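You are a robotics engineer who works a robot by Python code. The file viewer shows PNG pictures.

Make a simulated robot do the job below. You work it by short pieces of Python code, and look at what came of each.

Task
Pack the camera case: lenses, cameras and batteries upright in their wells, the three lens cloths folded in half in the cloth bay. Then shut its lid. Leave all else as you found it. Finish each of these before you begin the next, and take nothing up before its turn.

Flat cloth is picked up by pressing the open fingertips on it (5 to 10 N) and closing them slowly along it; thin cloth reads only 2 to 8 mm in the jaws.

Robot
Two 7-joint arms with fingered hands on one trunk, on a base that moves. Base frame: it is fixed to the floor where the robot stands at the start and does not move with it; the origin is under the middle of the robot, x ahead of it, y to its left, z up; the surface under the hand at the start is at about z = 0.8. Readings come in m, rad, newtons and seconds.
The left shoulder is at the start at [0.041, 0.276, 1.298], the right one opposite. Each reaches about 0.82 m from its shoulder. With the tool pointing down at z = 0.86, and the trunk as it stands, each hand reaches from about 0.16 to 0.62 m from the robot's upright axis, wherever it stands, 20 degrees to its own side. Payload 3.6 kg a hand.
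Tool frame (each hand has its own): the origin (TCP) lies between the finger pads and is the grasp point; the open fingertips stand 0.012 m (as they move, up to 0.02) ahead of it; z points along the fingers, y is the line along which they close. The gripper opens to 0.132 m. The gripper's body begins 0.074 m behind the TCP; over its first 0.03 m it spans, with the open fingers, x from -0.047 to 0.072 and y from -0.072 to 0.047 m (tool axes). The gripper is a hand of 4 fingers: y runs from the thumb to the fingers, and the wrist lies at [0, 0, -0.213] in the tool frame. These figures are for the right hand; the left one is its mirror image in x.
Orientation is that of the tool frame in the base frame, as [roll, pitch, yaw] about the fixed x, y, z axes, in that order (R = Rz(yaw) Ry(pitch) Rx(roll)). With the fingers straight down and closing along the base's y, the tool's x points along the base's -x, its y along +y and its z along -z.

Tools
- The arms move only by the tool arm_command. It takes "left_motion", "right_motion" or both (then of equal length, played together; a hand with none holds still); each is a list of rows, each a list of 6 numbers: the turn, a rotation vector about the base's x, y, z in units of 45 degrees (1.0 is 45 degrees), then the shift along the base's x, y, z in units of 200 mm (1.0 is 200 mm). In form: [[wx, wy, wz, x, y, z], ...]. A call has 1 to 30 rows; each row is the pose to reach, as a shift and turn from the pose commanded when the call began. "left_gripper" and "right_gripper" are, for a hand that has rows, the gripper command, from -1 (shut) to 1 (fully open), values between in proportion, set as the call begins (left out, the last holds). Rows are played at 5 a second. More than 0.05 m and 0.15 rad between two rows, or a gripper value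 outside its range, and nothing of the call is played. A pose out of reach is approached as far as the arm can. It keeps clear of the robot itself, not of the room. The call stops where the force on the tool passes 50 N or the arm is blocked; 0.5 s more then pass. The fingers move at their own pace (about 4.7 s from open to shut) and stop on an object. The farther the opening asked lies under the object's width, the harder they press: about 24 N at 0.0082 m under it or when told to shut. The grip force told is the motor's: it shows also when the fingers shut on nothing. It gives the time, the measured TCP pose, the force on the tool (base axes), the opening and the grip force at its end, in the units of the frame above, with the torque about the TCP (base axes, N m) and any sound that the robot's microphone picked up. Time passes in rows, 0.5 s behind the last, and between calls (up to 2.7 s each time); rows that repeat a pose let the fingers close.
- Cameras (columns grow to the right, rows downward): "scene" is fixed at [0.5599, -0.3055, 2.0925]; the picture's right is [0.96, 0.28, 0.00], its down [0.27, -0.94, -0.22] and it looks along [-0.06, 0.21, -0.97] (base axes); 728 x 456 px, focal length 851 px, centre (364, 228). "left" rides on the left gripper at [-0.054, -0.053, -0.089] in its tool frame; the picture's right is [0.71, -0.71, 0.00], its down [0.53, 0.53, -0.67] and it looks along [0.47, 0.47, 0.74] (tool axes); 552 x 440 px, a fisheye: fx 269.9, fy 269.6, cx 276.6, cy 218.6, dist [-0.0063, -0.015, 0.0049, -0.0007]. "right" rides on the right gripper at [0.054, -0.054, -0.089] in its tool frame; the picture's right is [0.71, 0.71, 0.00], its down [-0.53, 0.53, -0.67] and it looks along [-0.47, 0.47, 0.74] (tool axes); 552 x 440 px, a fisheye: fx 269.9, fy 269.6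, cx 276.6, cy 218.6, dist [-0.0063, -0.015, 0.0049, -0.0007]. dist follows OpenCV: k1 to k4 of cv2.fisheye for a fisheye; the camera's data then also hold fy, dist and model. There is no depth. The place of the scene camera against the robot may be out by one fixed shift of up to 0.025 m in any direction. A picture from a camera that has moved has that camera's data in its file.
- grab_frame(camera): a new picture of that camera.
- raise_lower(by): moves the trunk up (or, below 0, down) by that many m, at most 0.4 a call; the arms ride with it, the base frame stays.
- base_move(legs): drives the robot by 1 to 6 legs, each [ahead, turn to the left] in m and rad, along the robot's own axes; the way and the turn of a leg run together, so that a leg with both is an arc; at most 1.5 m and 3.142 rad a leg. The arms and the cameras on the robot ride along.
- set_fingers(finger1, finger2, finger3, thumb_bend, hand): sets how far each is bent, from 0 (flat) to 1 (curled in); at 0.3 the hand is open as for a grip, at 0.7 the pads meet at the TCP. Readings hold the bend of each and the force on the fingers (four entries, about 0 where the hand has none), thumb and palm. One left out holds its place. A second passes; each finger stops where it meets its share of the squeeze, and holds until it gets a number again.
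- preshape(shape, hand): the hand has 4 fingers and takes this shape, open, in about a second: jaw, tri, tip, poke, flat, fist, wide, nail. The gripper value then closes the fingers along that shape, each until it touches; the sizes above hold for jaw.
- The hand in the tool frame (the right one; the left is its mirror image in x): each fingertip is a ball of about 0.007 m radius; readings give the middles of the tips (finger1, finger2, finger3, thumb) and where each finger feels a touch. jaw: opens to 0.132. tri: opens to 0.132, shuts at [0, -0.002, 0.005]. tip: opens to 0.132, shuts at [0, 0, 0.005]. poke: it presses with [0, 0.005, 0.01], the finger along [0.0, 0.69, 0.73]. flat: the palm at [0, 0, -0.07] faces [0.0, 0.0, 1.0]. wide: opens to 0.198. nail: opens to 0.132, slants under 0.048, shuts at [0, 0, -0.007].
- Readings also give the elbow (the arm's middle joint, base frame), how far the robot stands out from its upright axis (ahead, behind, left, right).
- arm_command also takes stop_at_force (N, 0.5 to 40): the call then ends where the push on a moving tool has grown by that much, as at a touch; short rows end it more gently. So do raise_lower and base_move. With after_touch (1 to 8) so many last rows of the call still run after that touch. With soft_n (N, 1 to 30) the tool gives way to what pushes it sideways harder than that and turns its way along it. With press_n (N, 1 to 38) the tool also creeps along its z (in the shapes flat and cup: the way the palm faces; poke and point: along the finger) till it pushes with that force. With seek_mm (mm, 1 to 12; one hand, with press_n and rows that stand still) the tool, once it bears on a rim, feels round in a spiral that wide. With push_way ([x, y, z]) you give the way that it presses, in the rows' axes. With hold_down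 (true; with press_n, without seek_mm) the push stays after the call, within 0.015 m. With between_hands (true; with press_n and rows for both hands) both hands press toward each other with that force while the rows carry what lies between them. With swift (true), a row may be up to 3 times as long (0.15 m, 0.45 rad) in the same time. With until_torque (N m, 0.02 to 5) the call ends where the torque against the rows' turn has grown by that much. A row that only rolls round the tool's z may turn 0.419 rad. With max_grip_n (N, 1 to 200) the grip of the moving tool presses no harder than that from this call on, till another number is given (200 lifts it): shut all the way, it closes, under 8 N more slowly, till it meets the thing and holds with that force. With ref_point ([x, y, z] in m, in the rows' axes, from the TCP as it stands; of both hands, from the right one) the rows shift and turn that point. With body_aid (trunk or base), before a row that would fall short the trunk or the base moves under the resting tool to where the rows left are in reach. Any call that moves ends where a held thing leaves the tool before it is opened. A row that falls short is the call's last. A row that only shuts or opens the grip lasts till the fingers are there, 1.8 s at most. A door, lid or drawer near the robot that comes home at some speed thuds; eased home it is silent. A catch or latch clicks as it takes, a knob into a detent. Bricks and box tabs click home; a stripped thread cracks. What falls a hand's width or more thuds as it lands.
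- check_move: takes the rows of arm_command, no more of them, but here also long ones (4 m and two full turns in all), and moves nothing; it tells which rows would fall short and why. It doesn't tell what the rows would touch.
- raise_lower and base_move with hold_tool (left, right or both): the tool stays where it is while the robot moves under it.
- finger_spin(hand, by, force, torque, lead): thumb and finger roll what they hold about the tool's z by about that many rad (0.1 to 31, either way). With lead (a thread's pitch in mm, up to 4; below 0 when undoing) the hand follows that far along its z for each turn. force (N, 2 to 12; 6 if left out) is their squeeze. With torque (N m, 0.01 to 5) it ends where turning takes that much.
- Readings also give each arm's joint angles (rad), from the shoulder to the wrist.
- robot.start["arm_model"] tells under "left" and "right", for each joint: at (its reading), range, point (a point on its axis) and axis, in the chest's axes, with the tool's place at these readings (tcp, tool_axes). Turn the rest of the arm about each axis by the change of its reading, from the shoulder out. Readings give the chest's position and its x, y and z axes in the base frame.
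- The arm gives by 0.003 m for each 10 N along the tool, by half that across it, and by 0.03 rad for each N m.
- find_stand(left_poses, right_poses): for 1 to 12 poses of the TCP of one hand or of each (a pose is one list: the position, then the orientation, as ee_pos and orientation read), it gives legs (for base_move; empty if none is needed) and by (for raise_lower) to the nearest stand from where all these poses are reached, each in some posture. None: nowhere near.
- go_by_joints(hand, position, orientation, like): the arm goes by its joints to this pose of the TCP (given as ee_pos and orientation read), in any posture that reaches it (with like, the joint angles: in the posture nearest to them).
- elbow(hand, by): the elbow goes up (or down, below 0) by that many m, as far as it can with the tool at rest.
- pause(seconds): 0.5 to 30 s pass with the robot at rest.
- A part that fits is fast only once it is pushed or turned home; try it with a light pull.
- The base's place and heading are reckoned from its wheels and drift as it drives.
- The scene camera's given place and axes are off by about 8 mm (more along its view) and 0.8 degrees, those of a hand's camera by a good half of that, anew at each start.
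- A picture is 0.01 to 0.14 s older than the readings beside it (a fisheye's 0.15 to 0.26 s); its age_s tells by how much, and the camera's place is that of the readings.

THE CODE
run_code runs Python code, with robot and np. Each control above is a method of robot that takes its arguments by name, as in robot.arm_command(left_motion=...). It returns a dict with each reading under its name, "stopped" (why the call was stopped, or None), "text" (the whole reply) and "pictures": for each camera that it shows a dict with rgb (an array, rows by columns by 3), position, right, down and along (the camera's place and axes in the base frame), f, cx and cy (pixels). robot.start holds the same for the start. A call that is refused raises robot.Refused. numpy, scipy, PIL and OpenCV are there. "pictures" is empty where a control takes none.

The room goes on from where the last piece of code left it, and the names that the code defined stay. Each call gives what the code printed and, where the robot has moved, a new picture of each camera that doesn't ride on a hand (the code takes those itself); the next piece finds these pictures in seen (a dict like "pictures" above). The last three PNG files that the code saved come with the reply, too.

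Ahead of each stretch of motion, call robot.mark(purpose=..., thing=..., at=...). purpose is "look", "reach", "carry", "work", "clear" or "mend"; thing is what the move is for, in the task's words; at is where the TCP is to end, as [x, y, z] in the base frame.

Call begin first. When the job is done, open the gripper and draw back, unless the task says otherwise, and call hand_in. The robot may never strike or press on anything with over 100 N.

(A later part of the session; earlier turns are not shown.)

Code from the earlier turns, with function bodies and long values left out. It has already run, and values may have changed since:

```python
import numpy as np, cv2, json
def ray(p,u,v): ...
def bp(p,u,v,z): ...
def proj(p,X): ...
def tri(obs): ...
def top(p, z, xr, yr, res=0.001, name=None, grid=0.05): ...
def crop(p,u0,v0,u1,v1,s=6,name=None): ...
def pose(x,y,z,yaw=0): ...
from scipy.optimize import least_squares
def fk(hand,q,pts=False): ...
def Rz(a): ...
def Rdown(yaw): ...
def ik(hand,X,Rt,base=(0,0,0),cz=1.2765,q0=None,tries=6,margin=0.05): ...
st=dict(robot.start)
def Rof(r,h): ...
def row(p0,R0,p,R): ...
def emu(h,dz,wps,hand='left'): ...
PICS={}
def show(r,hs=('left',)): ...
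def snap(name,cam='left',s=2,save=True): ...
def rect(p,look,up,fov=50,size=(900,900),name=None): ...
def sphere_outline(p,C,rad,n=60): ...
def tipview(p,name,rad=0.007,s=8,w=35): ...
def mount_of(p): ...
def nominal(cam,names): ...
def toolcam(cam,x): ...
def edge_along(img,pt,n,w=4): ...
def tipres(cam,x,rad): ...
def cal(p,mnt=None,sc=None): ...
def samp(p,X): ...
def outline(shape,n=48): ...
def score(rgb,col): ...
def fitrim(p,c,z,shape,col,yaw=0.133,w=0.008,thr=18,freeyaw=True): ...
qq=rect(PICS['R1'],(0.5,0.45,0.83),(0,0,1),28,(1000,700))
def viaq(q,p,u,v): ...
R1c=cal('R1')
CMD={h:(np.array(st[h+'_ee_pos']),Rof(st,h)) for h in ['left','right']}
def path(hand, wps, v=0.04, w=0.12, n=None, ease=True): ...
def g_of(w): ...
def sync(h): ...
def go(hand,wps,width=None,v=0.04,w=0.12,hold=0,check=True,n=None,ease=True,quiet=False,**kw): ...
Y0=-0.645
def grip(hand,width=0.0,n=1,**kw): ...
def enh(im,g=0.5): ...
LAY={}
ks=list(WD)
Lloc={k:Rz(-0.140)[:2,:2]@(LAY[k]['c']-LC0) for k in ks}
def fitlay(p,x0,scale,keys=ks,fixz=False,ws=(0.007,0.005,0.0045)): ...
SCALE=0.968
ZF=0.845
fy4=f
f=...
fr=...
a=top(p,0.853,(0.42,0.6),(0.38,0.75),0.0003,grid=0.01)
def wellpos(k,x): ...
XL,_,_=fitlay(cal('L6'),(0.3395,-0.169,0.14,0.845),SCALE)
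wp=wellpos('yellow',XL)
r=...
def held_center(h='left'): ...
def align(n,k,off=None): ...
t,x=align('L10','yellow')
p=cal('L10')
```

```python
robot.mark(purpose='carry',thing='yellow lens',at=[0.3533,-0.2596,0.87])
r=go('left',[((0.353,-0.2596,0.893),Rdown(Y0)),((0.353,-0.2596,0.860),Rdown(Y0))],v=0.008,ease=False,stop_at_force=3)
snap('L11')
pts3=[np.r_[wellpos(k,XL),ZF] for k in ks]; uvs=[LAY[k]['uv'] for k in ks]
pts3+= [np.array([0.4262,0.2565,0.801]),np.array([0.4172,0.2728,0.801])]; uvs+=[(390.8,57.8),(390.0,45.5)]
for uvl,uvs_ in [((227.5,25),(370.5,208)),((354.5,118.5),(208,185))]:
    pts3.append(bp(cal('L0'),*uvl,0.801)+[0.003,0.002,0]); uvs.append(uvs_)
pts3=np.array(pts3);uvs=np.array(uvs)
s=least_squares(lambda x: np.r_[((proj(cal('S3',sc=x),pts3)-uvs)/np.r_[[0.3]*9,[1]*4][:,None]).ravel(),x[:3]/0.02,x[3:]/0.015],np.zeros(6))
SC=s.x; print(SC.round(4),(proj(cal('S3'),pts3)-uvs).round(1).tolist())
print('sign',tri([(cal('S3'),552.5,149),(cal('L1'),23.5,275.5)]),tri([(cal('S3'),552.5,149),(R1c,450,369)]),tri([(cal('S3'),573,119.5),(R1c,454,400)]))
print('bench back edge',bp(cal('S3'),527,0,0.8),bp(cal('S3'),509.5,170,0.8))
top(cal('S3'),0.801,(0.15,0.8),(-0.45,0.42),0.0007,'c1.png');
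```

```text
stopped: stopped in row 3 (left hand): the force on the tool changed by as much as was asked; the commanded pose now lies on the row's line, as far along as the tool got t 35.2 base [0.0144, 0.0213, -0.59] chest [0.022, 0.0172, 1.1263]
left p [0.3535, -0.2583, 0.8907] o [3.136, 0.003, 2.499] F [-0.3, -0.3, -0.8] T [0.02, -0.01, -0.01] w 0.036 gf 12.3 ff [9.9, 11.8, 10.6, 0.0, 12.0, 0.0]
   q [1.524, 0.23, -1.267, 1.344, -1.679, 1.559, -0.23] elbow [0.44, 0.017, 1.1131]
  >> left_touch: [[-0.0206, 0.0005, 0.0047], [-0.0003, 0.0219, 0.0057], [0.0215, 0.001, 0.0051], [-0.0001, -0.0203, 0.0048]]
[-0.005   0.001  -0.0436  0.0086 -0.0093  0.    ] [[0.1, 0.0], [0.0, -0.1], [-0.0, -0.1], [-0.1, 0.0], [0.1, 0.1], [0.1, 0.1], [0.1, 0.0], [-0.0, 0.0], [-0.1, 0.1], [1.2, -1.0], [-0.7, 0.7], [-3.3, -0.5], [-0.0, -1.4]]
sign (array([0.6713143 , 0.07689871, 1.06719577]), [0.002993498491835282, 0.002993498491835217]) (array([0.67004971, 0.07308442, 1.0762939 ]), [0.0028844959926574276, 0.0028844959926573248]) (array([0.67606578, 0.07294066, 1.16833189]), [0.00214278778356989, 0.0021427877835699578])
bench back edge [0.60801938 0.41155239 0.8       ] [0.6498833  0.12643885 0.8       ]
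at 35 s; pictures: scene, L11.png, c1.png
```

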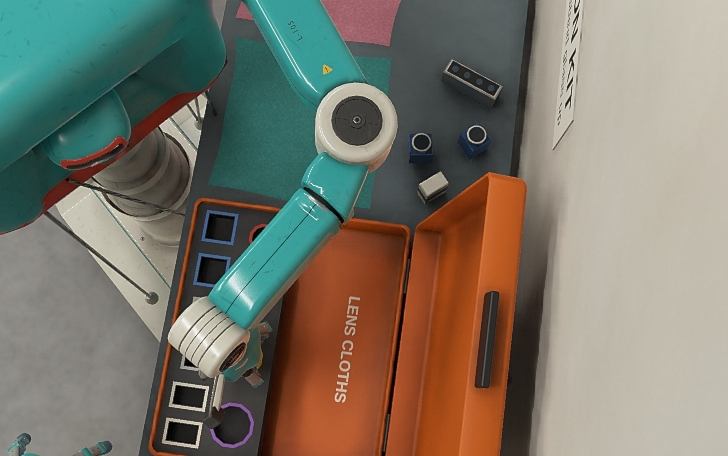

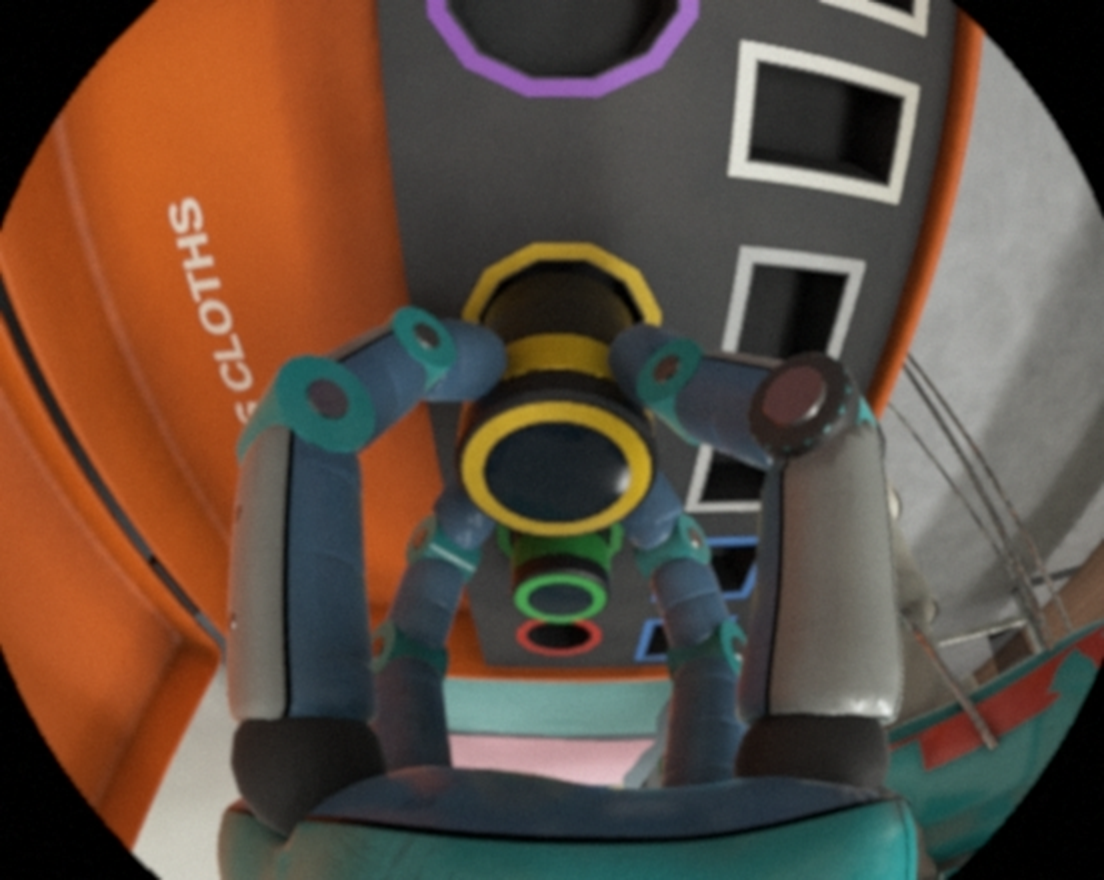

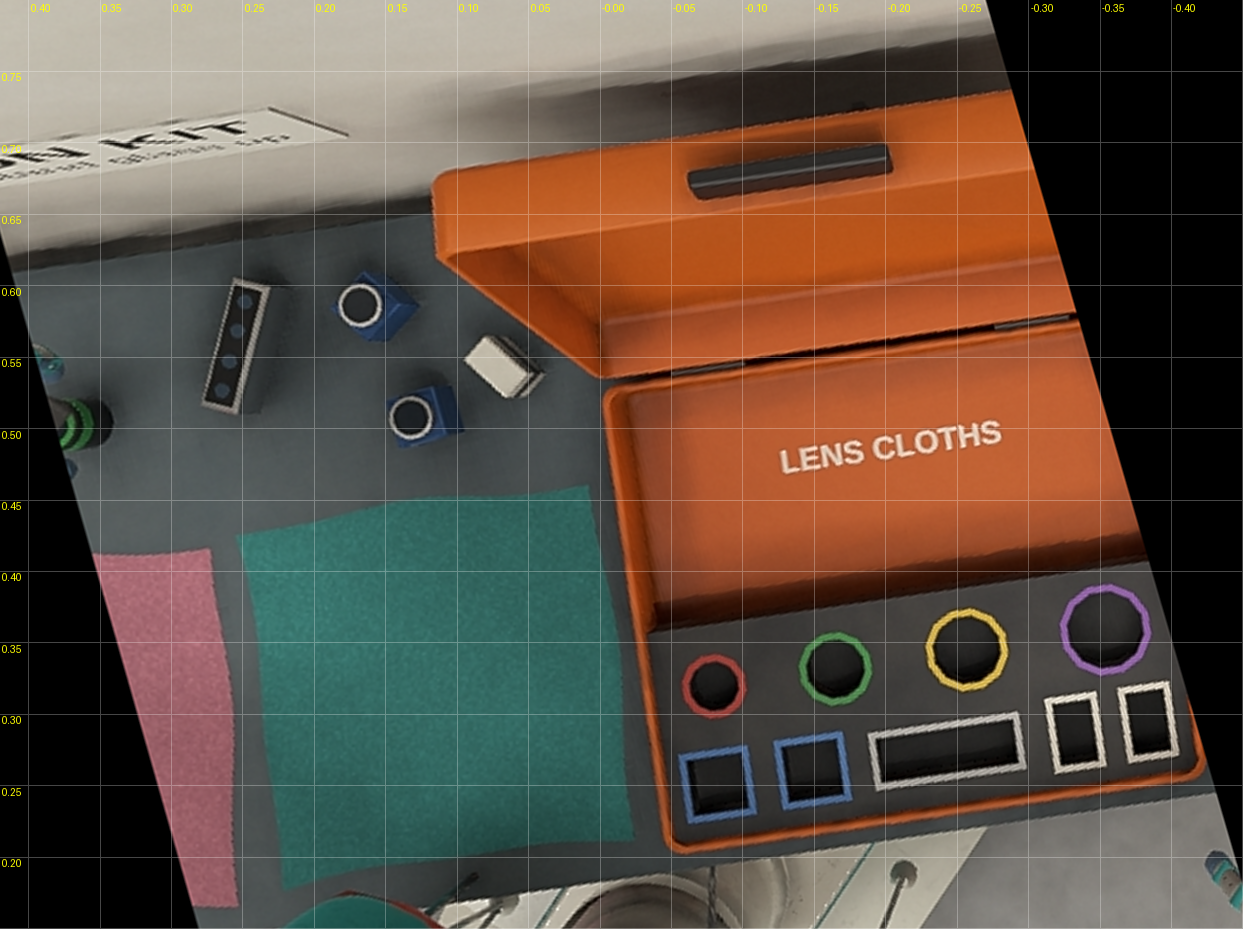

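```python
a=enh(top(cal('L11'),0.8455,(0.315,0.39),(-0.30,-0.22),0.0001,grid=0.005)); a.save('c1.png')
a=enh(top(cal('L10'),0.8575,(0.315,0.39),(-0.30,-0.22),0.0001,grid=0.005)); a.save('c2.png')
t,x=align('L11','yellow')
```

```text
fit [ 0.34   -0.1696  0.1424  0.845 ] {'red': 18, 'green': 9, 'yellow': 21, 'purple': 21, 'blue1': 8, 'blue2': 7, 'bar': 37, 'b1': 36, 'b2': 3} 0.12 well [ 0.3528 -0.2583] tcp [ 0.3535 -0.2583  0.8907] offset [-0.0001  0.0013  0.    ]
at 35 s; pictures: c1.png, c2.png
```

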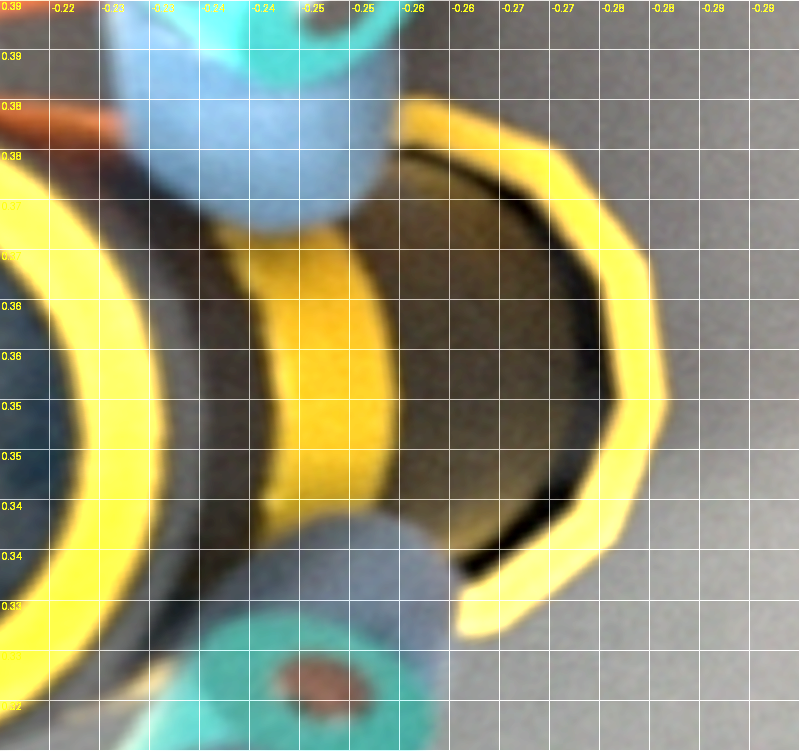

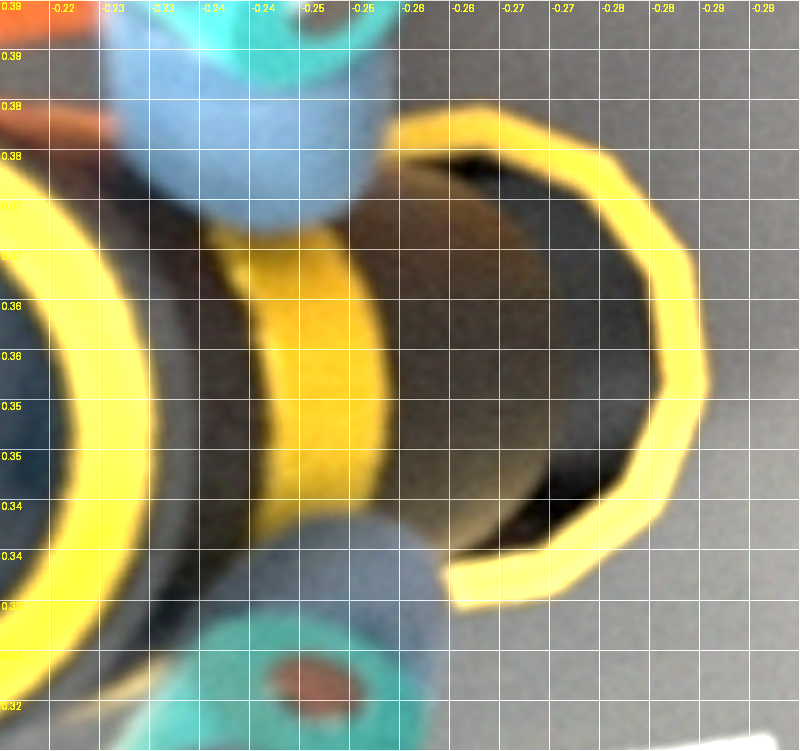

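```python
robot.mark(purpose='carry',thing='yellow lens',at=[0.3525,-0.26,0.87])
p0=CMD['left'][0]; d=np.array([-0.0011,-0.0016,0])
rows=[list(np.r_[0,0,0,(d+[0,0,dz])/0.2]) for dz in [0.001,0.0,-0.005,-0.011,-0.017,-0.023,-0.029]]
r=robot.arm_command(left_motion=rows,stop_at_force=3); show(r); sync('left')
snap('L12');
```

```text
stopped: stopped in row 7 (left hand): the force on the tool changed by as much as was asked; the commanded pose now lies on the row's line, as far along as the tool got t 37.4 base [0.0144, 0.0213, -0.59] chest [0.022, 0.0172, 1.1262]
left p [0.352, -0.2598, 0.8696] o [3.136, 0.003, 2.499] F [0.4, -0.7, -0.6] T [-0.02, -0.04, -0.01] w 0.036 gf 11.7 ff [10.6, 12.0, 10.6, 0.1, 12.6, 0.0]
   q [1.496, 0.211, -1.295, 1.325, -1.703, 1.527, -0.236] elbow [0.437, 0.0161, 1.1019]
  >> left_touch: [[-0.0202, -0.0001, 0.004], [0.0004, 0.0214, 0.0054], [0.0211, -0.0004, 0.0053], [0.0005, -0.0203, 0.0048]]
at 37 s; pictures: scene, L12.png
```

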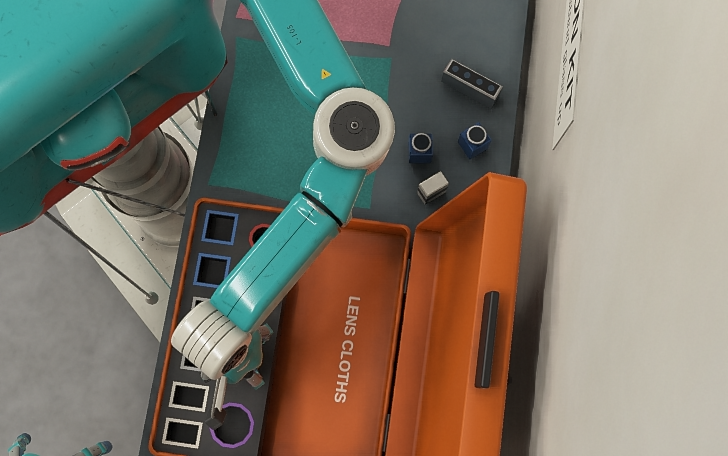

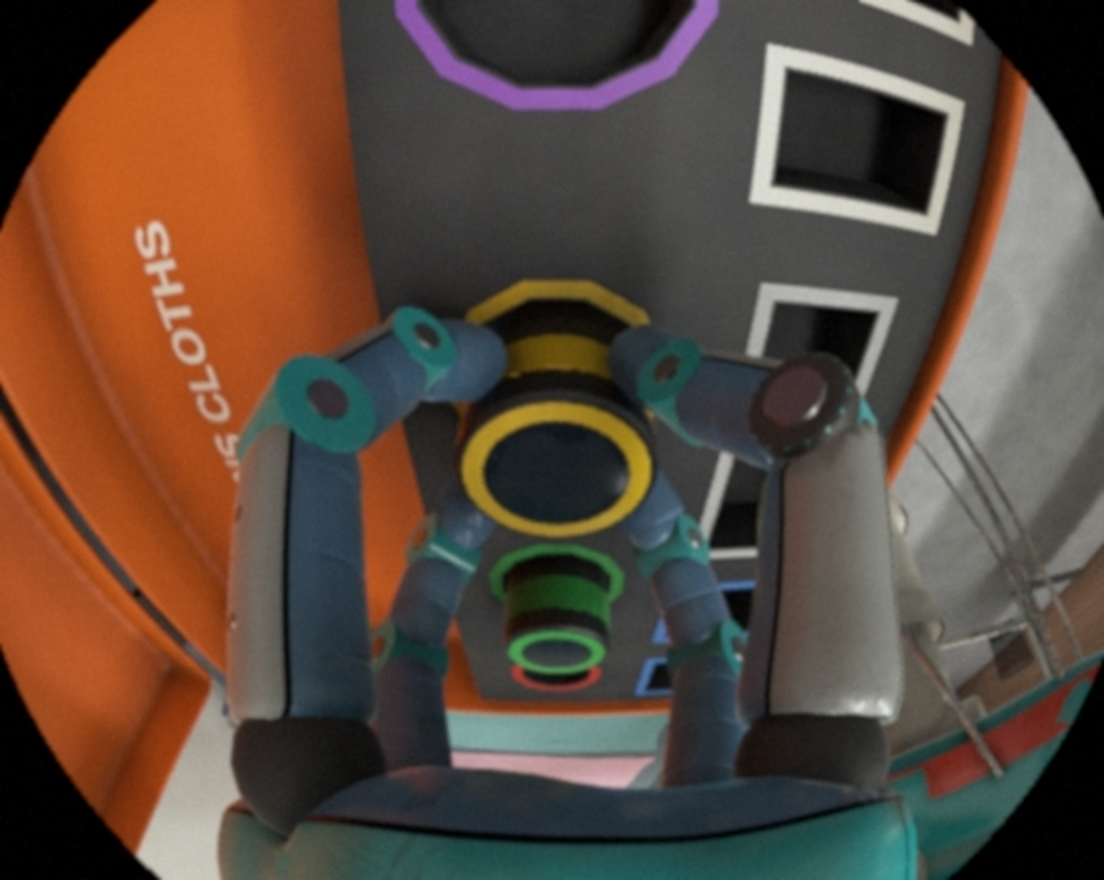

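```python
robot.mark(purpose='clear',thing='yellow lens',at=[0.353,-0.258,0.92])
r=grip('left',0.054)
robot.mark(purpose='reach',thing='red lens',at=[0.54,0.5155,0.88])
r=go('left',[((0.354,-0.256,0.91),Rdown(Y0)),((0.42,-0.07,0.935),Rdown(Y0)),((0.485,0.17,0.93),Rdown(Y0)),((0.525,0.46,0.91),Rdown(Y0)),((0.540,0.5155,0.88),Rdown(Y0))],width=0.048,hold=2)
snap('L13');
p=cal('L13')
for z in [0.842,0.845,0.848]:
    fr2=fitrim(p,(0.54,0.5155),z,('c',0.0105),'red',w=0.006); print(z,fr2 and (fr2['c'].round(4),fr2['shape'],fr2['frac']))
print(tri([(p,*fr2['uv']),(cal('L8'),*fr['uv'])]))
```

```text
stopped: None t 38.7 base [0.0144, 0.0213, -0.59] chest [0.022, 0.0172, 1.1263]
left p [0.3519, -0.2601, 0.8693] o [3.136, 0.003, 2.499] F [-0.2, 0.1, -0.1] T [-0.02, -0.01, 0.0] w 0.0521 gf 0.1 ff [0.0, 0.0, 0.1, 0.0, 0.0, 0.0]
   q [1.496, 0.211, -1.295, 1.323, -1.703, 1.525, -0.236] elbow [0.437, 0.0161, 1.1019]
   tips [[-0.0338, 0.0, 0.0053], [-0.0007, 0.033, 0.0064], [0.034, -0.0003, 0.0054], [-0.0005, -0.0332, 0.0055]]
stopped: None t 44.0 base [0.0144, 0.0213, -0.59] chest [0.0217, 0.0175, 1.126]
left p [0.5393, 0.5152, 0.8799] o [-3.137, -0.003, 2.505] F [0.0, -0.2, 0.3] T [0.03, 0.0, 0.0] w 0.0475 gf 0.1 ff [0.0, 0.0, 0.1, 0.1, 0.0, 0.0]
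   q [0.852, 2.213, -1.688, 1.7, -0.981, 0.862, -2.208] elbow [0.312, 0.492, 1.271]
0.842 (array([0.5432, 0.5205]), ['c', np.float64(0.010913598299130137)], 1.0)
0.845 (array([0.5434, 0.5185]), ['c', np.float64(0.010640720767625338)], 1.0)
0.848 (array([0.5436, 0.5165]), ['c', np.float64(0.010369315627993028)], 1.0)
(array([0.54300243, 0.52208211, 0.83967739]), [9.442447793631636e-06, 9.442447793686729e-06])
at 44 s; pictures: scene, L13.png
```

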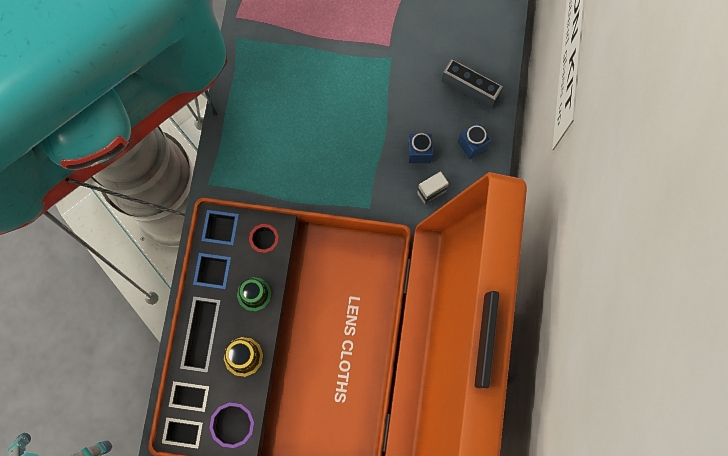

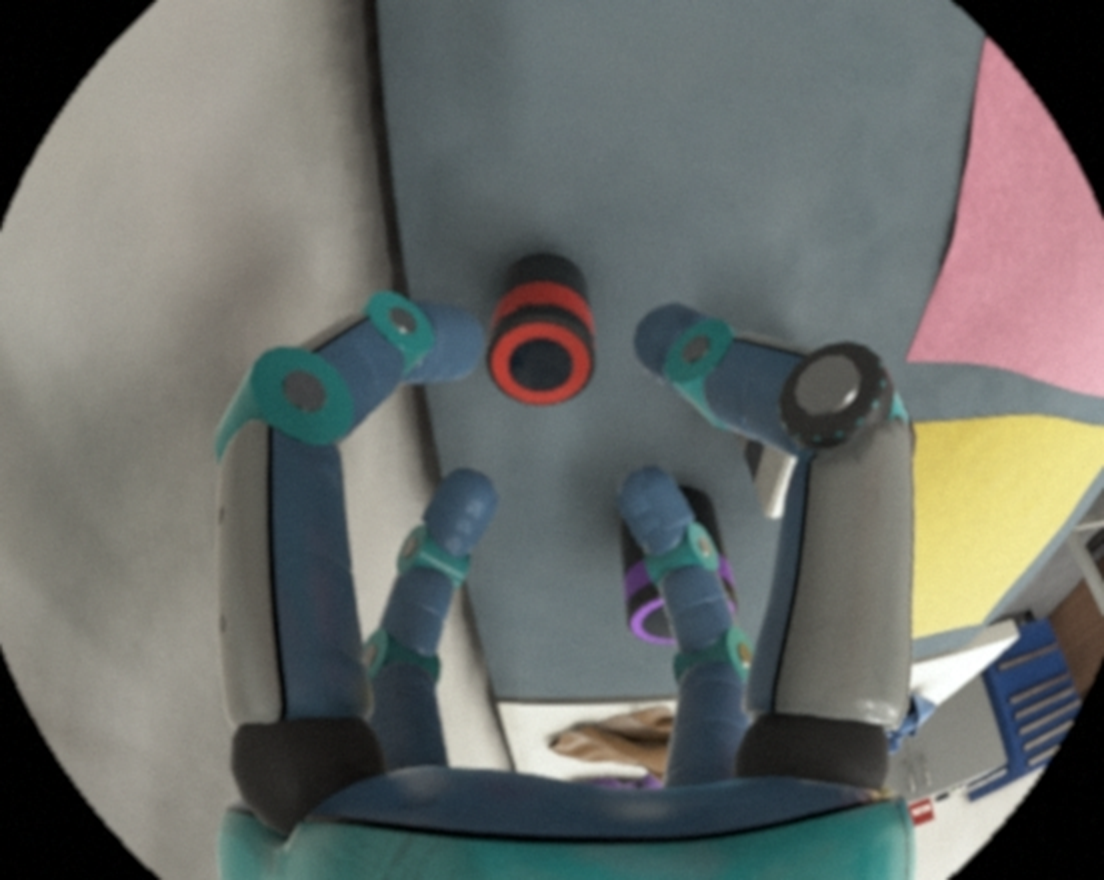

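```python
b=bp(p,272,126.5,0.8); print('foot near edge',b, b[:2]+0.0135*np.array([-0.12,0.99]))
robot.mark(purpose='reach',thing='red lens',at=[0.5433,0.518,0.838])
r=go('left',[((0.5435,0.5178,0.862),Rdown(Y0)),((0.5435,0.5178,0.838),Rdown(Y0))],width=0.043,v=0.02)
r=grip('left',0.0,max_grip_n=12)
assert 0.019<r['left_grip_width']<0.032
snap('L14',save=False)
wp=wellpos('red',XL)-[0,0.0013]
robot.mark(purpose='carry',thing='red lens',at=[wp[0],wp[1],0.863])
r=go('left',[((0.540,0.512,0.885),Rdown(Y0)),((0.515,0.38,0.925),Rdown(Y0)),((0.475,0.17,0.935),Rdown(Y0)),((0.40,0.0,0.935),Rdown(Y0)),((wp[0]+0.005,wp[1]+0.005,0.92),Rdown(Y0)),((wp[0],wp[1],0.893),Rdown(Y0))],hold=2)
snap('L15'); t,x=align('L15','red'); print(t)
a=enh(top(cal('L15'),st['left_ee_pos'][2]-0.038,(0.295,0.365),(-0.125,-0.055),0.0001,grid=0.005)); a.save('c1.png')
```

```text
foot near edge [0.54452018 0.50532977 0.8       ] [0.54290018 0.51869477]
stopped: None t 45.3 base [0.0144, 0.0213, -0.59] chest [0.0217, 0.0175, 1.126]
left p [0.5438, 0.5174, 0.838] o [-3.138, -0.004, 2.496] F [-0.1, 0.0, 0.3] T [0.0, -0.01, 0.01] w 0.0422 gf 0.1 ff [0.0, 0.0, 0.0, 0.1, 0.1, 0.1]
   q [0.826, 2.114, -1.758, 1.651, -0.956, 0.752, -2.234] elbow [0.336, 0.4909, 1.252]
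stopped: None t 46.7 base [0.0144, 0.0213, -0.59] chest [0.0218, 0.0175, 1.126]
left p [0.5432, 0.5181, 0.8376] o [-3.138, -0.004, 2.496] F [-0.2, -0.1, 0.2] T [0.01, 0.0, 0.01] w 0.0238 gf 12.0 ff [10.4, 11.0, 10.2, 0.0, 11.5, 0.1]
   q [0.824, 2.115, -1.759, 1.651, -0.956, 0.75, -2.236] elbow [0.336, 0.4909, 1.252]
  >> left_touch: [[-0.014, 0.0002, 0.0047], [-0.0007, 0.0156, 0.0053], [0.0166, -0.0004, 0.0053], [0.0002, -0.0134, 0.0051]]
   tips [[-0.0179, -0.0003, 0.0054], [0.0007, 0.0194, 0.0053], [0.0202, 0.0006, 0.0044], [-0.0007, -0.0184, 0.0048]]
stopped: None t 51.4 base [0.0144, 0.0213, -0.59] chest [0.022, 0.0171, 1.1261]
left p [0.3281, -0.0894, 0.8929] o [-3.141, -0.005, 2.499] F [-0.2, 0.1, -0.3] T [-0.02, -0.02, 0.02] w 0.0241 gf 12.0 ff [10.4, 10.7, 10.8, 0.0, 11.5, 0.0]
   q [1.349, 0.637, -1.23, 2.138, -1.696, 1.614, 0.119] elbow [0.5059, 0.139, 1.0981]
  >> left_touch: [[-0.0134, -0.0005, 0.0051], [-0.0001, 0.0154, 0.0047], [0.0163, 0.0, 0.0056], [0.0003, -0.014, 0.0046]]
fit [ 0.3387 -0.17    0.1409  0.8444] {'red': 26, 'blue1': 24, 'blue2': 40} 0.09 well [ 0.3271 -0.0881] tcp [ 0.3281 -0.0894  0.8929] offset [-0.0006  0.0011  0.    ]
[ 0.32772026 -0.08922567]
at 51 s; pictures: scene, L15.png, c1.png
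```

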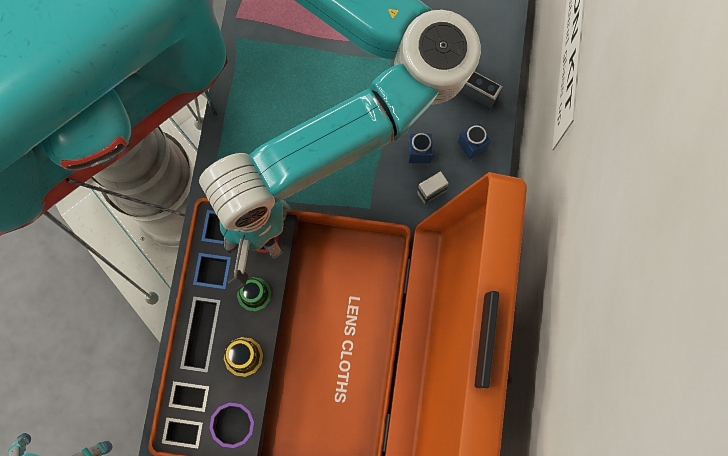

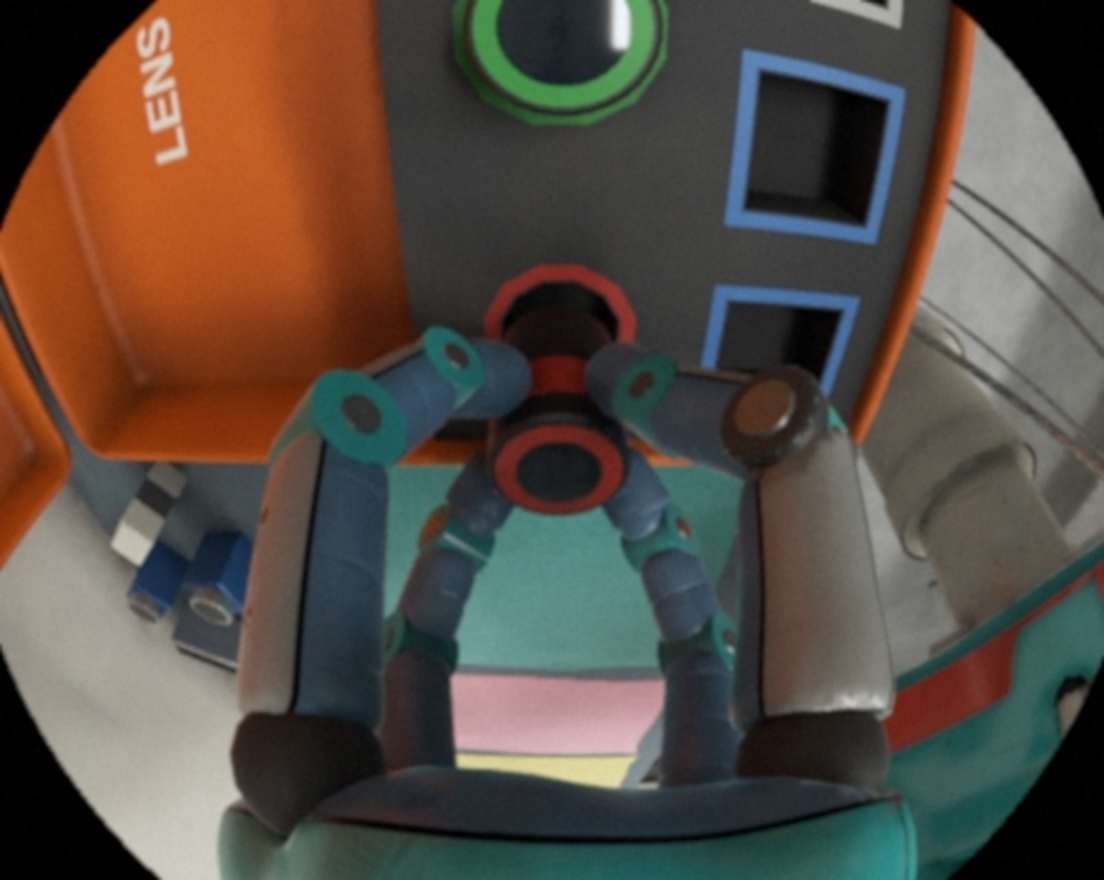

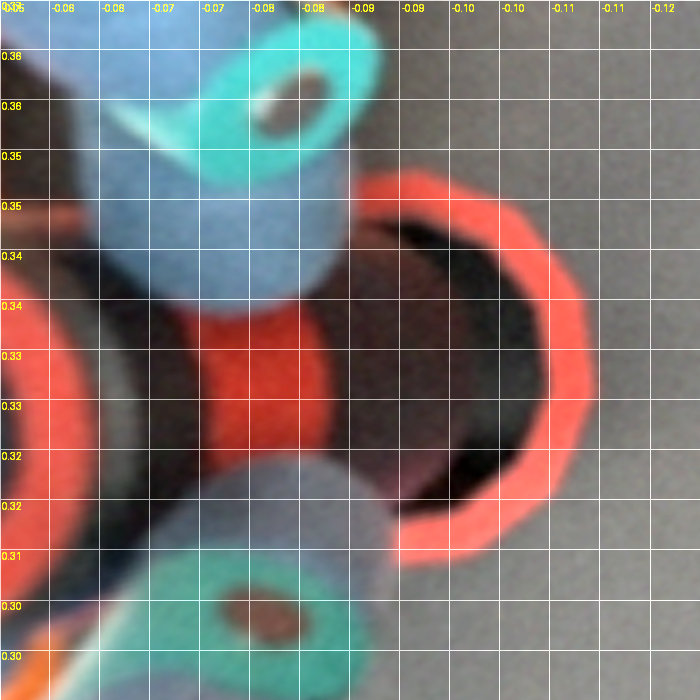

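```python
def down(d,depth,hand='left',step=0.006,f=3,first=0.002,turn=0.0):
    dzs=[-first]+list(-np.arange(first+step,depth+step/2,step))
    rows=[list(np.r_[0,0,turn/(np.pi/4),d[0]/0.2,d[1]/0.2,dz/0.2]) for dz in dzs]
    r=robot.arm_command(**{hand+'_motion':rows},stop_at_force=f); show(r,(hand,)); sync(hand); return r
robot.mark(purpose='carry',thing='red lens',at=[0.3273,-0.0897,0.863])
r=down((-0.0008,-0.0002),0.039)
snap('L16');
```

```text
stopped: stopped in row 7 (left hand): the force on the tool changed by as much as was asked; the commanded pose now lies on the row's line, as far along as the tool got t 53.6 base [0.0144, 0.0213, -0.59] chest [0.0218, 0.0173, 1.1261]
left p [0.3275, -0.0892, 0.8636] o [-3.14, -0.007, 2.499] F [-0.8, 0.4, 1.4] T [0.0, -0.05, 0.0] w 0.0244 gf 11.7 ff [10.6, 11.3, 11.8, 0.0, 12.4, 0.0]
   q [1.3, 0.625, -1.283, 2.122, -1.773, 1.581, 0.106] elbow [0.5041, 0.141, 1.0812]
  >> left_touch: [[-0.0136, 0.0008, 0.0055], [-0.0005, 0.0158, 0.0047], [0.0168, 0.0003, 0.0057], [-0.0004, -0.0136, 0.0053]]
at 54 s; pictures: scene, L16.png
```

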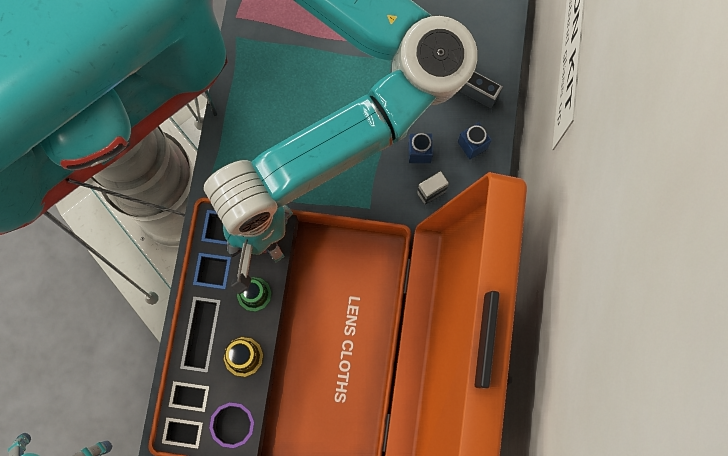

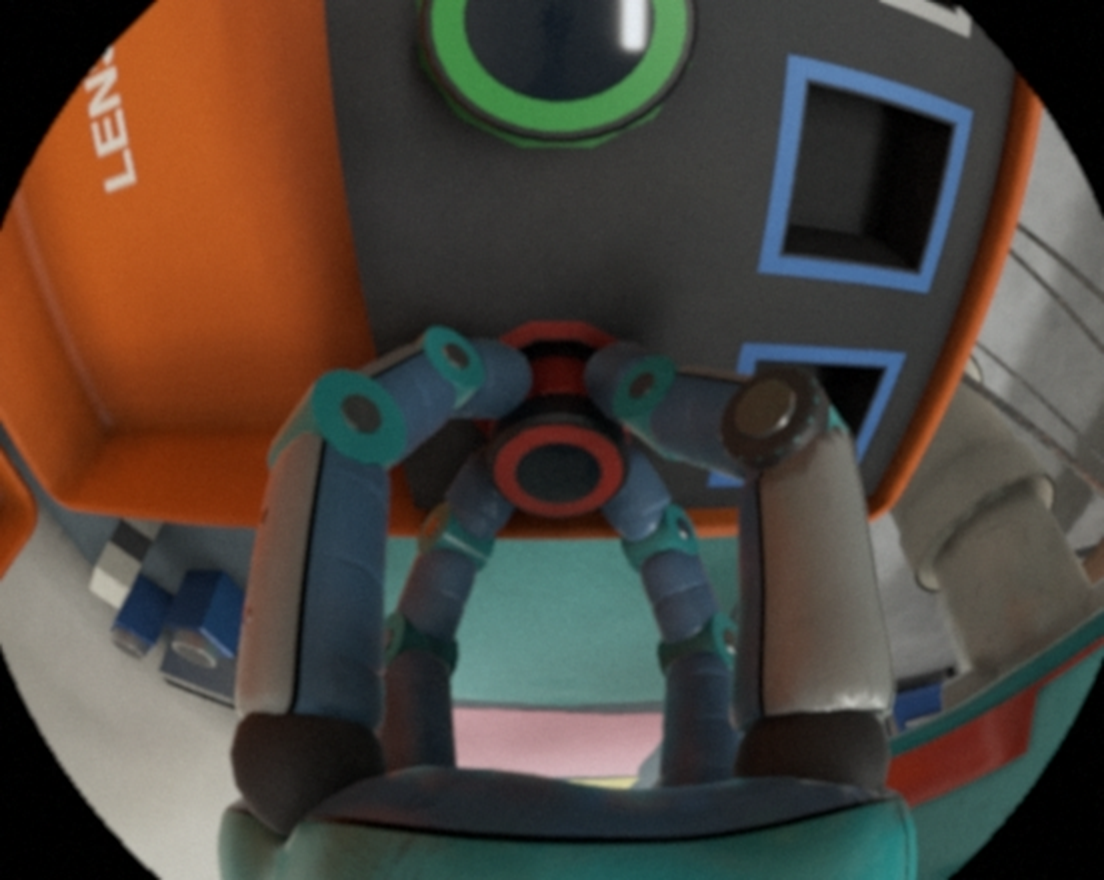

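```python
robot.mark(purpose='clear',thing='red lens',at=[0.329,-0.087,0.91])
r=grip('left',0.042)
robot.mark(purpose='reach',thing='purple lens',at=[0.47,0.625,0.89])
r=go('left',[((0.33,-0.086,0.90),Rdown(Y0)),((0.40,0.0,0.925),Rdown(Y0)),((0.48,0.2,0.925),Rdown(Y0)),((0.50,0.45,0.92),Rdown(Y0)),((0.475,0.605,0.91),Rdown(Y0)),((0.47,0.625,0.888),Rdown(Y0))],width=0.066,hold=2)
snap('L17');
p=cal('L17')
for z in [0.852,0.855,0.858]:
    fp=fitrim(p,(0.47,0.625),z,('c',0.02),'purple',w=0.008); print(z,fp and (fp['c'].round(4),fp['shape'],fp['frac']))
a=top(p,0.80,(0.41,0.53),(0.53,0.73),0.0002,grid=0.01); a.save('c1.png')
```

```text
stopped: None t 54.8 base [0.0144, 0.0213, -0.59] chest [0.022, 0.0172, 1.1261]
left p [0.3272, -0.089, 0.8634] o [-3.14, -0.005, 2.499] F [-0.3, 0.0, -0.1] T [0.01, -0.03, -0.01] w 0.0422 gf 0.0 ff [0.0, 0.0, 0.1, 0.1, 0.0, 0.0]
   q [1.3, 0.623, -1.283, 2.124, -1.773, 1.581, 0.11] elbow [0.5041, 0.141, 1.0812]
   tips [[-0.0267, -0.0001, 0.0053], [-0.0004, 0.0273, 0.0051], [0.0286, 0.0, 0.0051], [-0.0004, -0.028, 0.0051]]
stopped: None t 59.8 base [0.0144, 0.0213, -0.59] chest [0.0216, 0.0174, 1.1262]
left p [0.4702, 0.6249, 0.8884] o [3.141, 0.007, 2.494] F [-0.4, -0.1, 0.0] T [0.01, -0.06, 0.01] w 0.0657 gf 0.1 ff [0.0, 0.0, 0.1, 0.1, 0.0, 0.1]
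   q [1.07, 2.346, -2.073, 1.517, -0.822, 0.885, -2.658] elbow [0.2638, 0.5079, 1.2689]
0.852 (array([0.4693, 0.6283]), ['c', np.float64(0.02028855653357294)], 1.0)
0.855 (array([0.4696, 0.6264]), ['c', np.float64(0.01977738053959909)], 1.0)
0.858 (array([0.4699, 0.6244]), ['c', np.float64(0.019266924799135665)], 1.0)
at 60 s; pictures: scene, L17.png, c1.png
```

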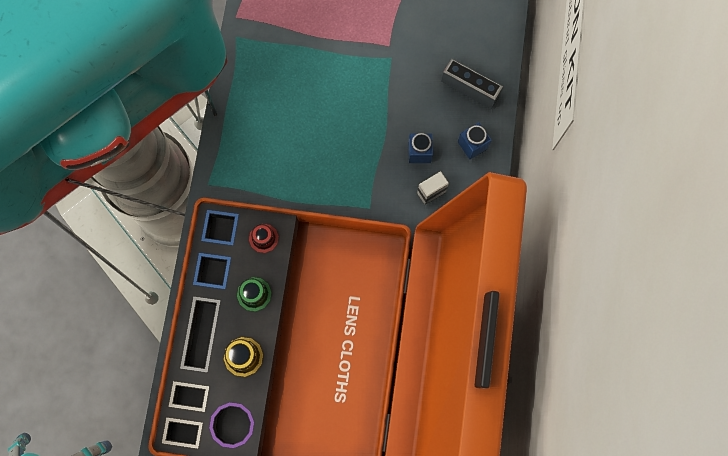

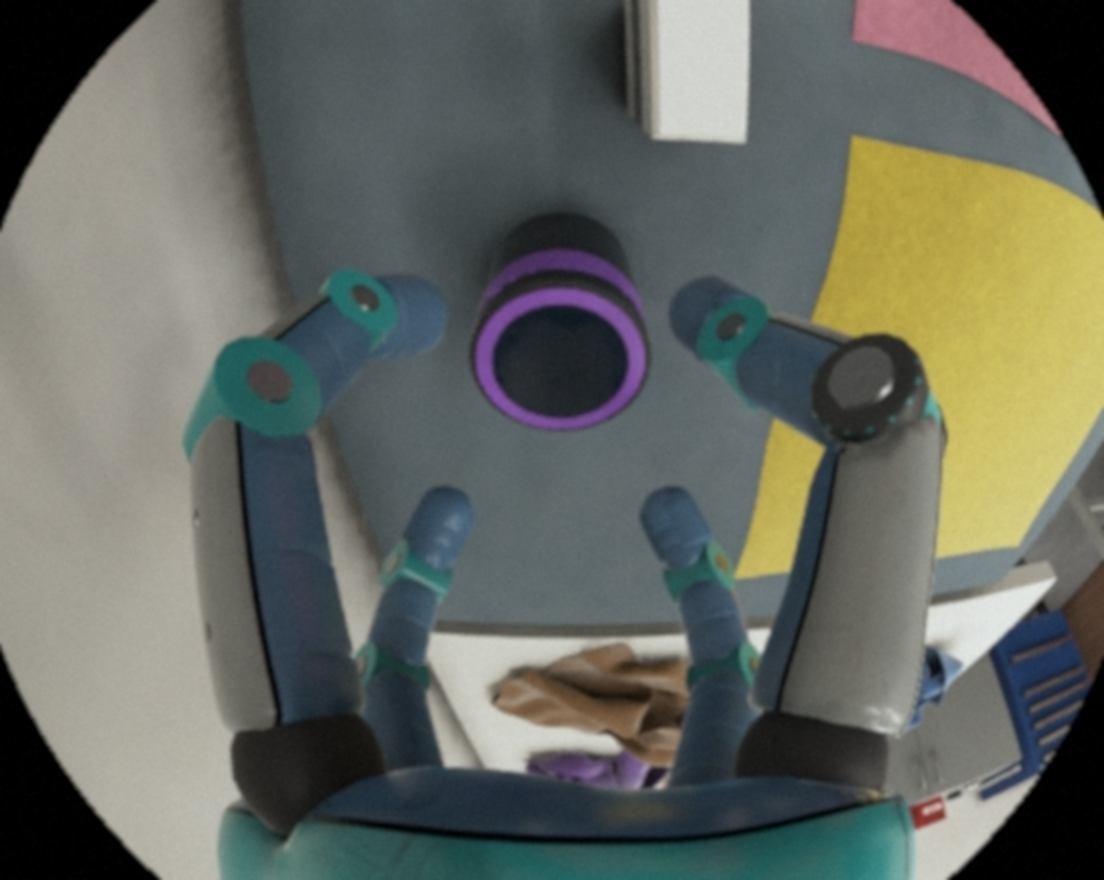

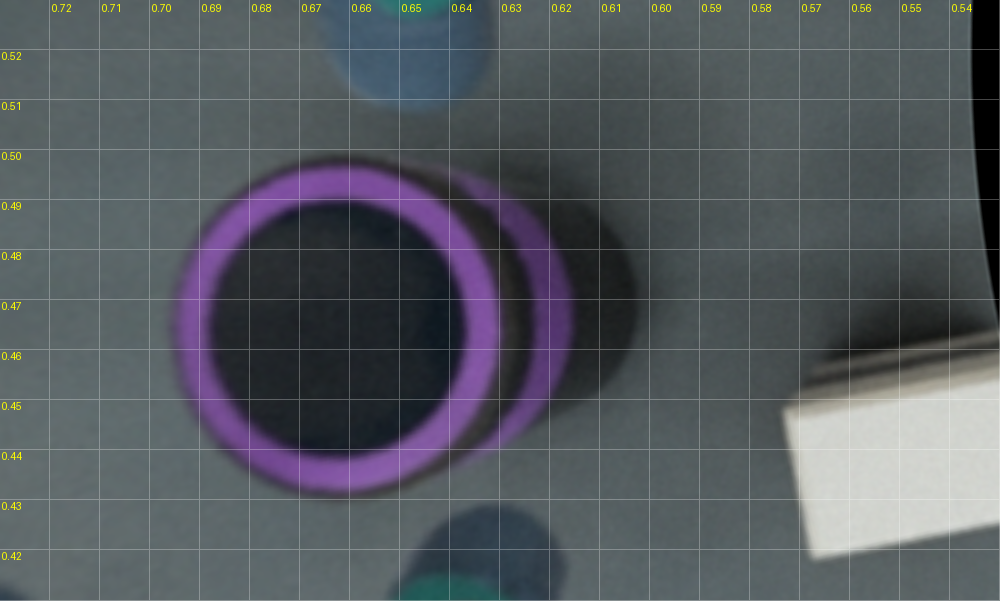

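```python
robot.mark(purpose='reach',thing='purple lens',at=[0.4696,0.6247,0.847])
r=go('left',[((0.4694,0.6247,0.847),Rdown(Y0))],width=0.061,v=0.02)
r=grip('left',0.0,max_grip_n=13)
assert 0.038<r['left_grip_width']<0.052
snap('L18',save=False)
wp=wellpos('purple',XL)-[0.0003,0.0015]
robot.mark(purpose='carry',thing='purple lens',at=[wp[0],wp[1],0.872])
r=go('left',[((0.474,0.62,0.895),Rdown(Y0)),((0.495,0.5,0.935),Rdown(Y0)),((0.48,0.17,0.945),Rdown(Y0)),((0.425,-0.12,0.95),Rdown(Y0)),((wp[0]+0.006,wp[1]+0.012,0.935),Rdown(Y0)),((wp[0],wp[1],0.902),Rdown(Y0))],hold=2,v=0.047)
if r:
    snap('L19'); t,x=align('L19','purple'); print(t)
    a=enh(top(cal('L19'),st['left_ee_pos'][2]-PICS['L18']['tp'][2]+0.8,(0.33,0.40),(-0.39,-0.32),0.0001,grid=0.005)); a.save('c1.png')
```

```text
stopped: None t 61.6 base [0.0144, 0.0213, -0.59] chest [0.0217, 0.0175, 1.1262]
left p [0.4698, 0.6241, 0.8463] o [3.141, 0.007, 2.494] F [-0.2, 0.0, 0.2] T [0.0, -0.01, 0.0] w 0.0604 gf 0.0 ff [0.0, 0.1, 0.1, 0.0, 0.0, 0.0]
   q [1.119, 2.258, -2.225, 1.496, -0.759, 0.764, -2.695] elbow [0.286, 0.51, 1.253]
stopped: None t 63.2 base [0.0144, 0.0213, -0.59] chest [0.0217, 0.0176, 1.1262]
left p [0.4697, 0.6244, 0.846] o [3.141, 0.005, 2.494] F [-0.5, 0.2, 0.2] T [0.01, -0.02, 0.01] w 0.0429 gf 12.8 ff [10.7, 12.3, 12.5, 0.1, 11.1, 0.1]
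   q [1.119, 2.258, -2.227, 1.496, -0.759, 0.763, -2.695] elbow [0.286, 0.51, 1.253]
  >> left_touch: [[-0.022, 0.0012, 0.0048], [0.001, 0.0252, 0.0053], [0.0265, 0.0005, 0.005], [0.0, -0.0216, 0.0048]]
   tips [[-0.0264, -0.0006, 0.0053], [0.0005, 0.0299, 0.0047], [0.029, 0.0001, 0.0055], [-0.0004, -0.0264, 0.0056]]
CHECK: left hand would fall short: row 27, 28, 29, 30 (row 27: the arm would meet the robot's body; short by 0.024 m and 0.0 rad; no clear posture reaches the last pose from here; it does with the base 0.1 m ahead and 0.0 to the left; it does with the tool turned by [-0.157, -0.209, 0.0] rad about the base axes; with body_aid the robot looks for a place from which the rows are in reach)
left fingertips at the last pose, as now bent (base frame): [[0.387, -0.369, 0.897], [0.384, -0.33, 0.897], [0.343, -
at 63 s; pictures: scene
```

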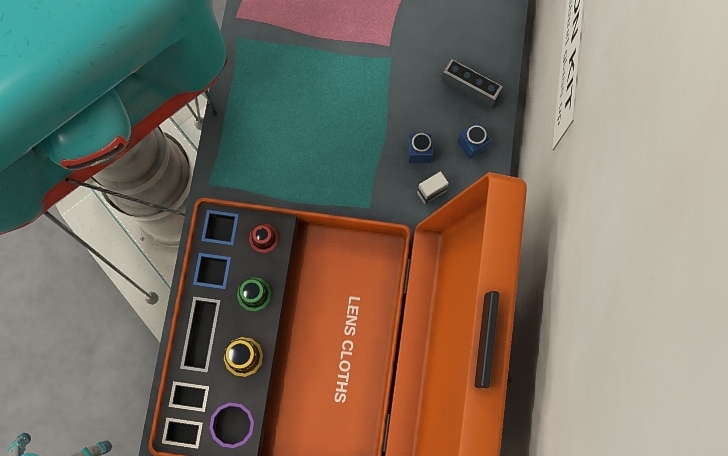

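```python
def emu2(newbase,wps,hand='left',dz=0,full=False):
    b=np.array(st['robot x, y, heading']); p0,R0=CMD[hand]; A=Rz(b[2]-newbase[2])
    rows=[row(p0,R0,A@(np.array(w[:3])-[newbase[0],newbase[1],dz])+[b[0],b[1],0],A@(Rdown(w[3]) if np.isscalar(w[3]) else w[3])) for w in wps]
    t=robot.check_move(**{hand+'_motion':rows})['text']
    return 'ok' if t.startswith('every') else t[27:(400 if full else 130)].replace('\n','|')
b=np.array(st['robot x, y, heading'])
for fw,h in [(0,-0.68),(0,-0.74),(0,-0.8),(0,-0.86),(0.04,-0.59),(0.04,-0.68),(0.07,-0.59)]:
    nb=(b[0]+fw*np.cos(-0.63),b[1]+fw*np.sin(-0.63),h); dh=h-b[2]
    A=Rz(dh); via=[tuple(A@(np.array([x,y,0.945])-[b[0],b[1],0])+[nb[0],nb[1],0])+(Y0+dh,) for x,y in [(0.495,0.5),(0.48,0.17),(0.42,-0.12)]]
    print('---',fw,h)
    for k,yaw in [('purple',Y0),('b1',0.14),('b2',0.14),('b2',0.14-np.pi/2),('blue1',0.14-np.pi/2)]:
        w=wellpos(k,XL); print(k,round(yaw,2),emu2(nb,via+[(w[0],w[1],0.93,yaw),(w[0],w[1],0.865,yaw)]))
    print('batt2',emu2(nb,via+[(0.47,0.15,0.93,0.14),(0.49,0.35,0.92,0.14),(0.452,0.542,0.9,0.14),(0.452,0.542,0.845,0.14)]))
```

```text
--- 0 -0.68
purple -0.65 ok
b1 0.14 ok
b2 0.14  row 4, 5 (row 4: the arm would meet the robot's body; short by 0.025 m and 0.087 rad; no clear posture
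b2 -1.43  row 4, 5 (row 4: the arm would meet the robot's body; short by 0.023 m and 0.07 rad; no clear posture 
blue1 -1.43 ok
batt2 ok
--- 0 -0.74
purple -0.65 ok
b1 0.14 ok
b2 0.14  row 5 (row 5: the arm would meet the robot's body; short by 0.054 m and 0.0 rad; the last pose is in r
b2 -1.43  row 5 (row 5: the arm would meet the robot's body; short by 0.053 m and 0.0 rad; the last pose is in r
blue1 -1.43 ok
batt2  row 6 (row 6: joint 2 at its end (1 is at the shoulder); short by 0.178 m and 0.0 rad; another posture
--- 0 -0.8
purple -0.65 ok
b1 0.14 ok
b2 0.14 ok
b2 -1.43 ok
blue1 -1.43 ok
batt2 ok
--- 0 -0.86
purple -0.65 ok
b1 0.14 ok
b2 0.14 ok
b2 -1.43 ok
blue1 -1.43 ok
batt2  row 4, 5, 6, 7 (row 4: joint 4, 6 at its end (1 is at the shoulder); short by 0.139 m and 0.367 rad; a
--- 0.04 -0.59
purple -0.65  row 5 (row 5: the arm would meet the robot's body; short by 0.011 m and 0.0 rad; the last pose is in r
b1 0.14 ok
b2 0.14  row 4, 5 (row 4: the arm would meet the robot's body; short by 0.044 m and 0.122 rad; no clear posture
b2 -1.43  row 4, 5 (row 4: the arm would meet the robot's body; short by 0.042 m and 0.122 rad; no clear posture
blue1 -1.43 ok
batt2 ok
--- 0.04 -0.68
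purple -0.65 ok
b1 0.14 ok
b2 0.14  row 4, 5 (row 4: the arm would meet the robot's body; short by 0.01 m and 0.035 rad; the last pose is 
b2 -1.43  row 4, 5 (row 4: the arm would meet the robot's body; short by 0.009 m and 0.017 rad; the last pose is
blue1 -1.43 ok
batt2  row 4, 5 (row 4: joint 4, 6 at its end (1 is at the shoulder); short by 0.077 m and 0.192 rad; another
--- 0.07 -0.59
purple -0.65 ok
b1 0.14 ok
b2 0.14  row 4, 5 (row 4: the arm would meet the robot's body; short by 0.035 m and 0.105 rad; no clear posture
b2 -1.43  row 4, 5 (row 4: the arm would meet the robot's body; short by 0.034 m and 0.087 rad; no clear posture
blue1 -1.43 ok
batt2  row 4, 5, 6 (row 4: joint 4, 6 at its end (1 is at the shoulder); short by 0.071 m and 0.175 rad; anot
at 63 s; pictures: scene
```

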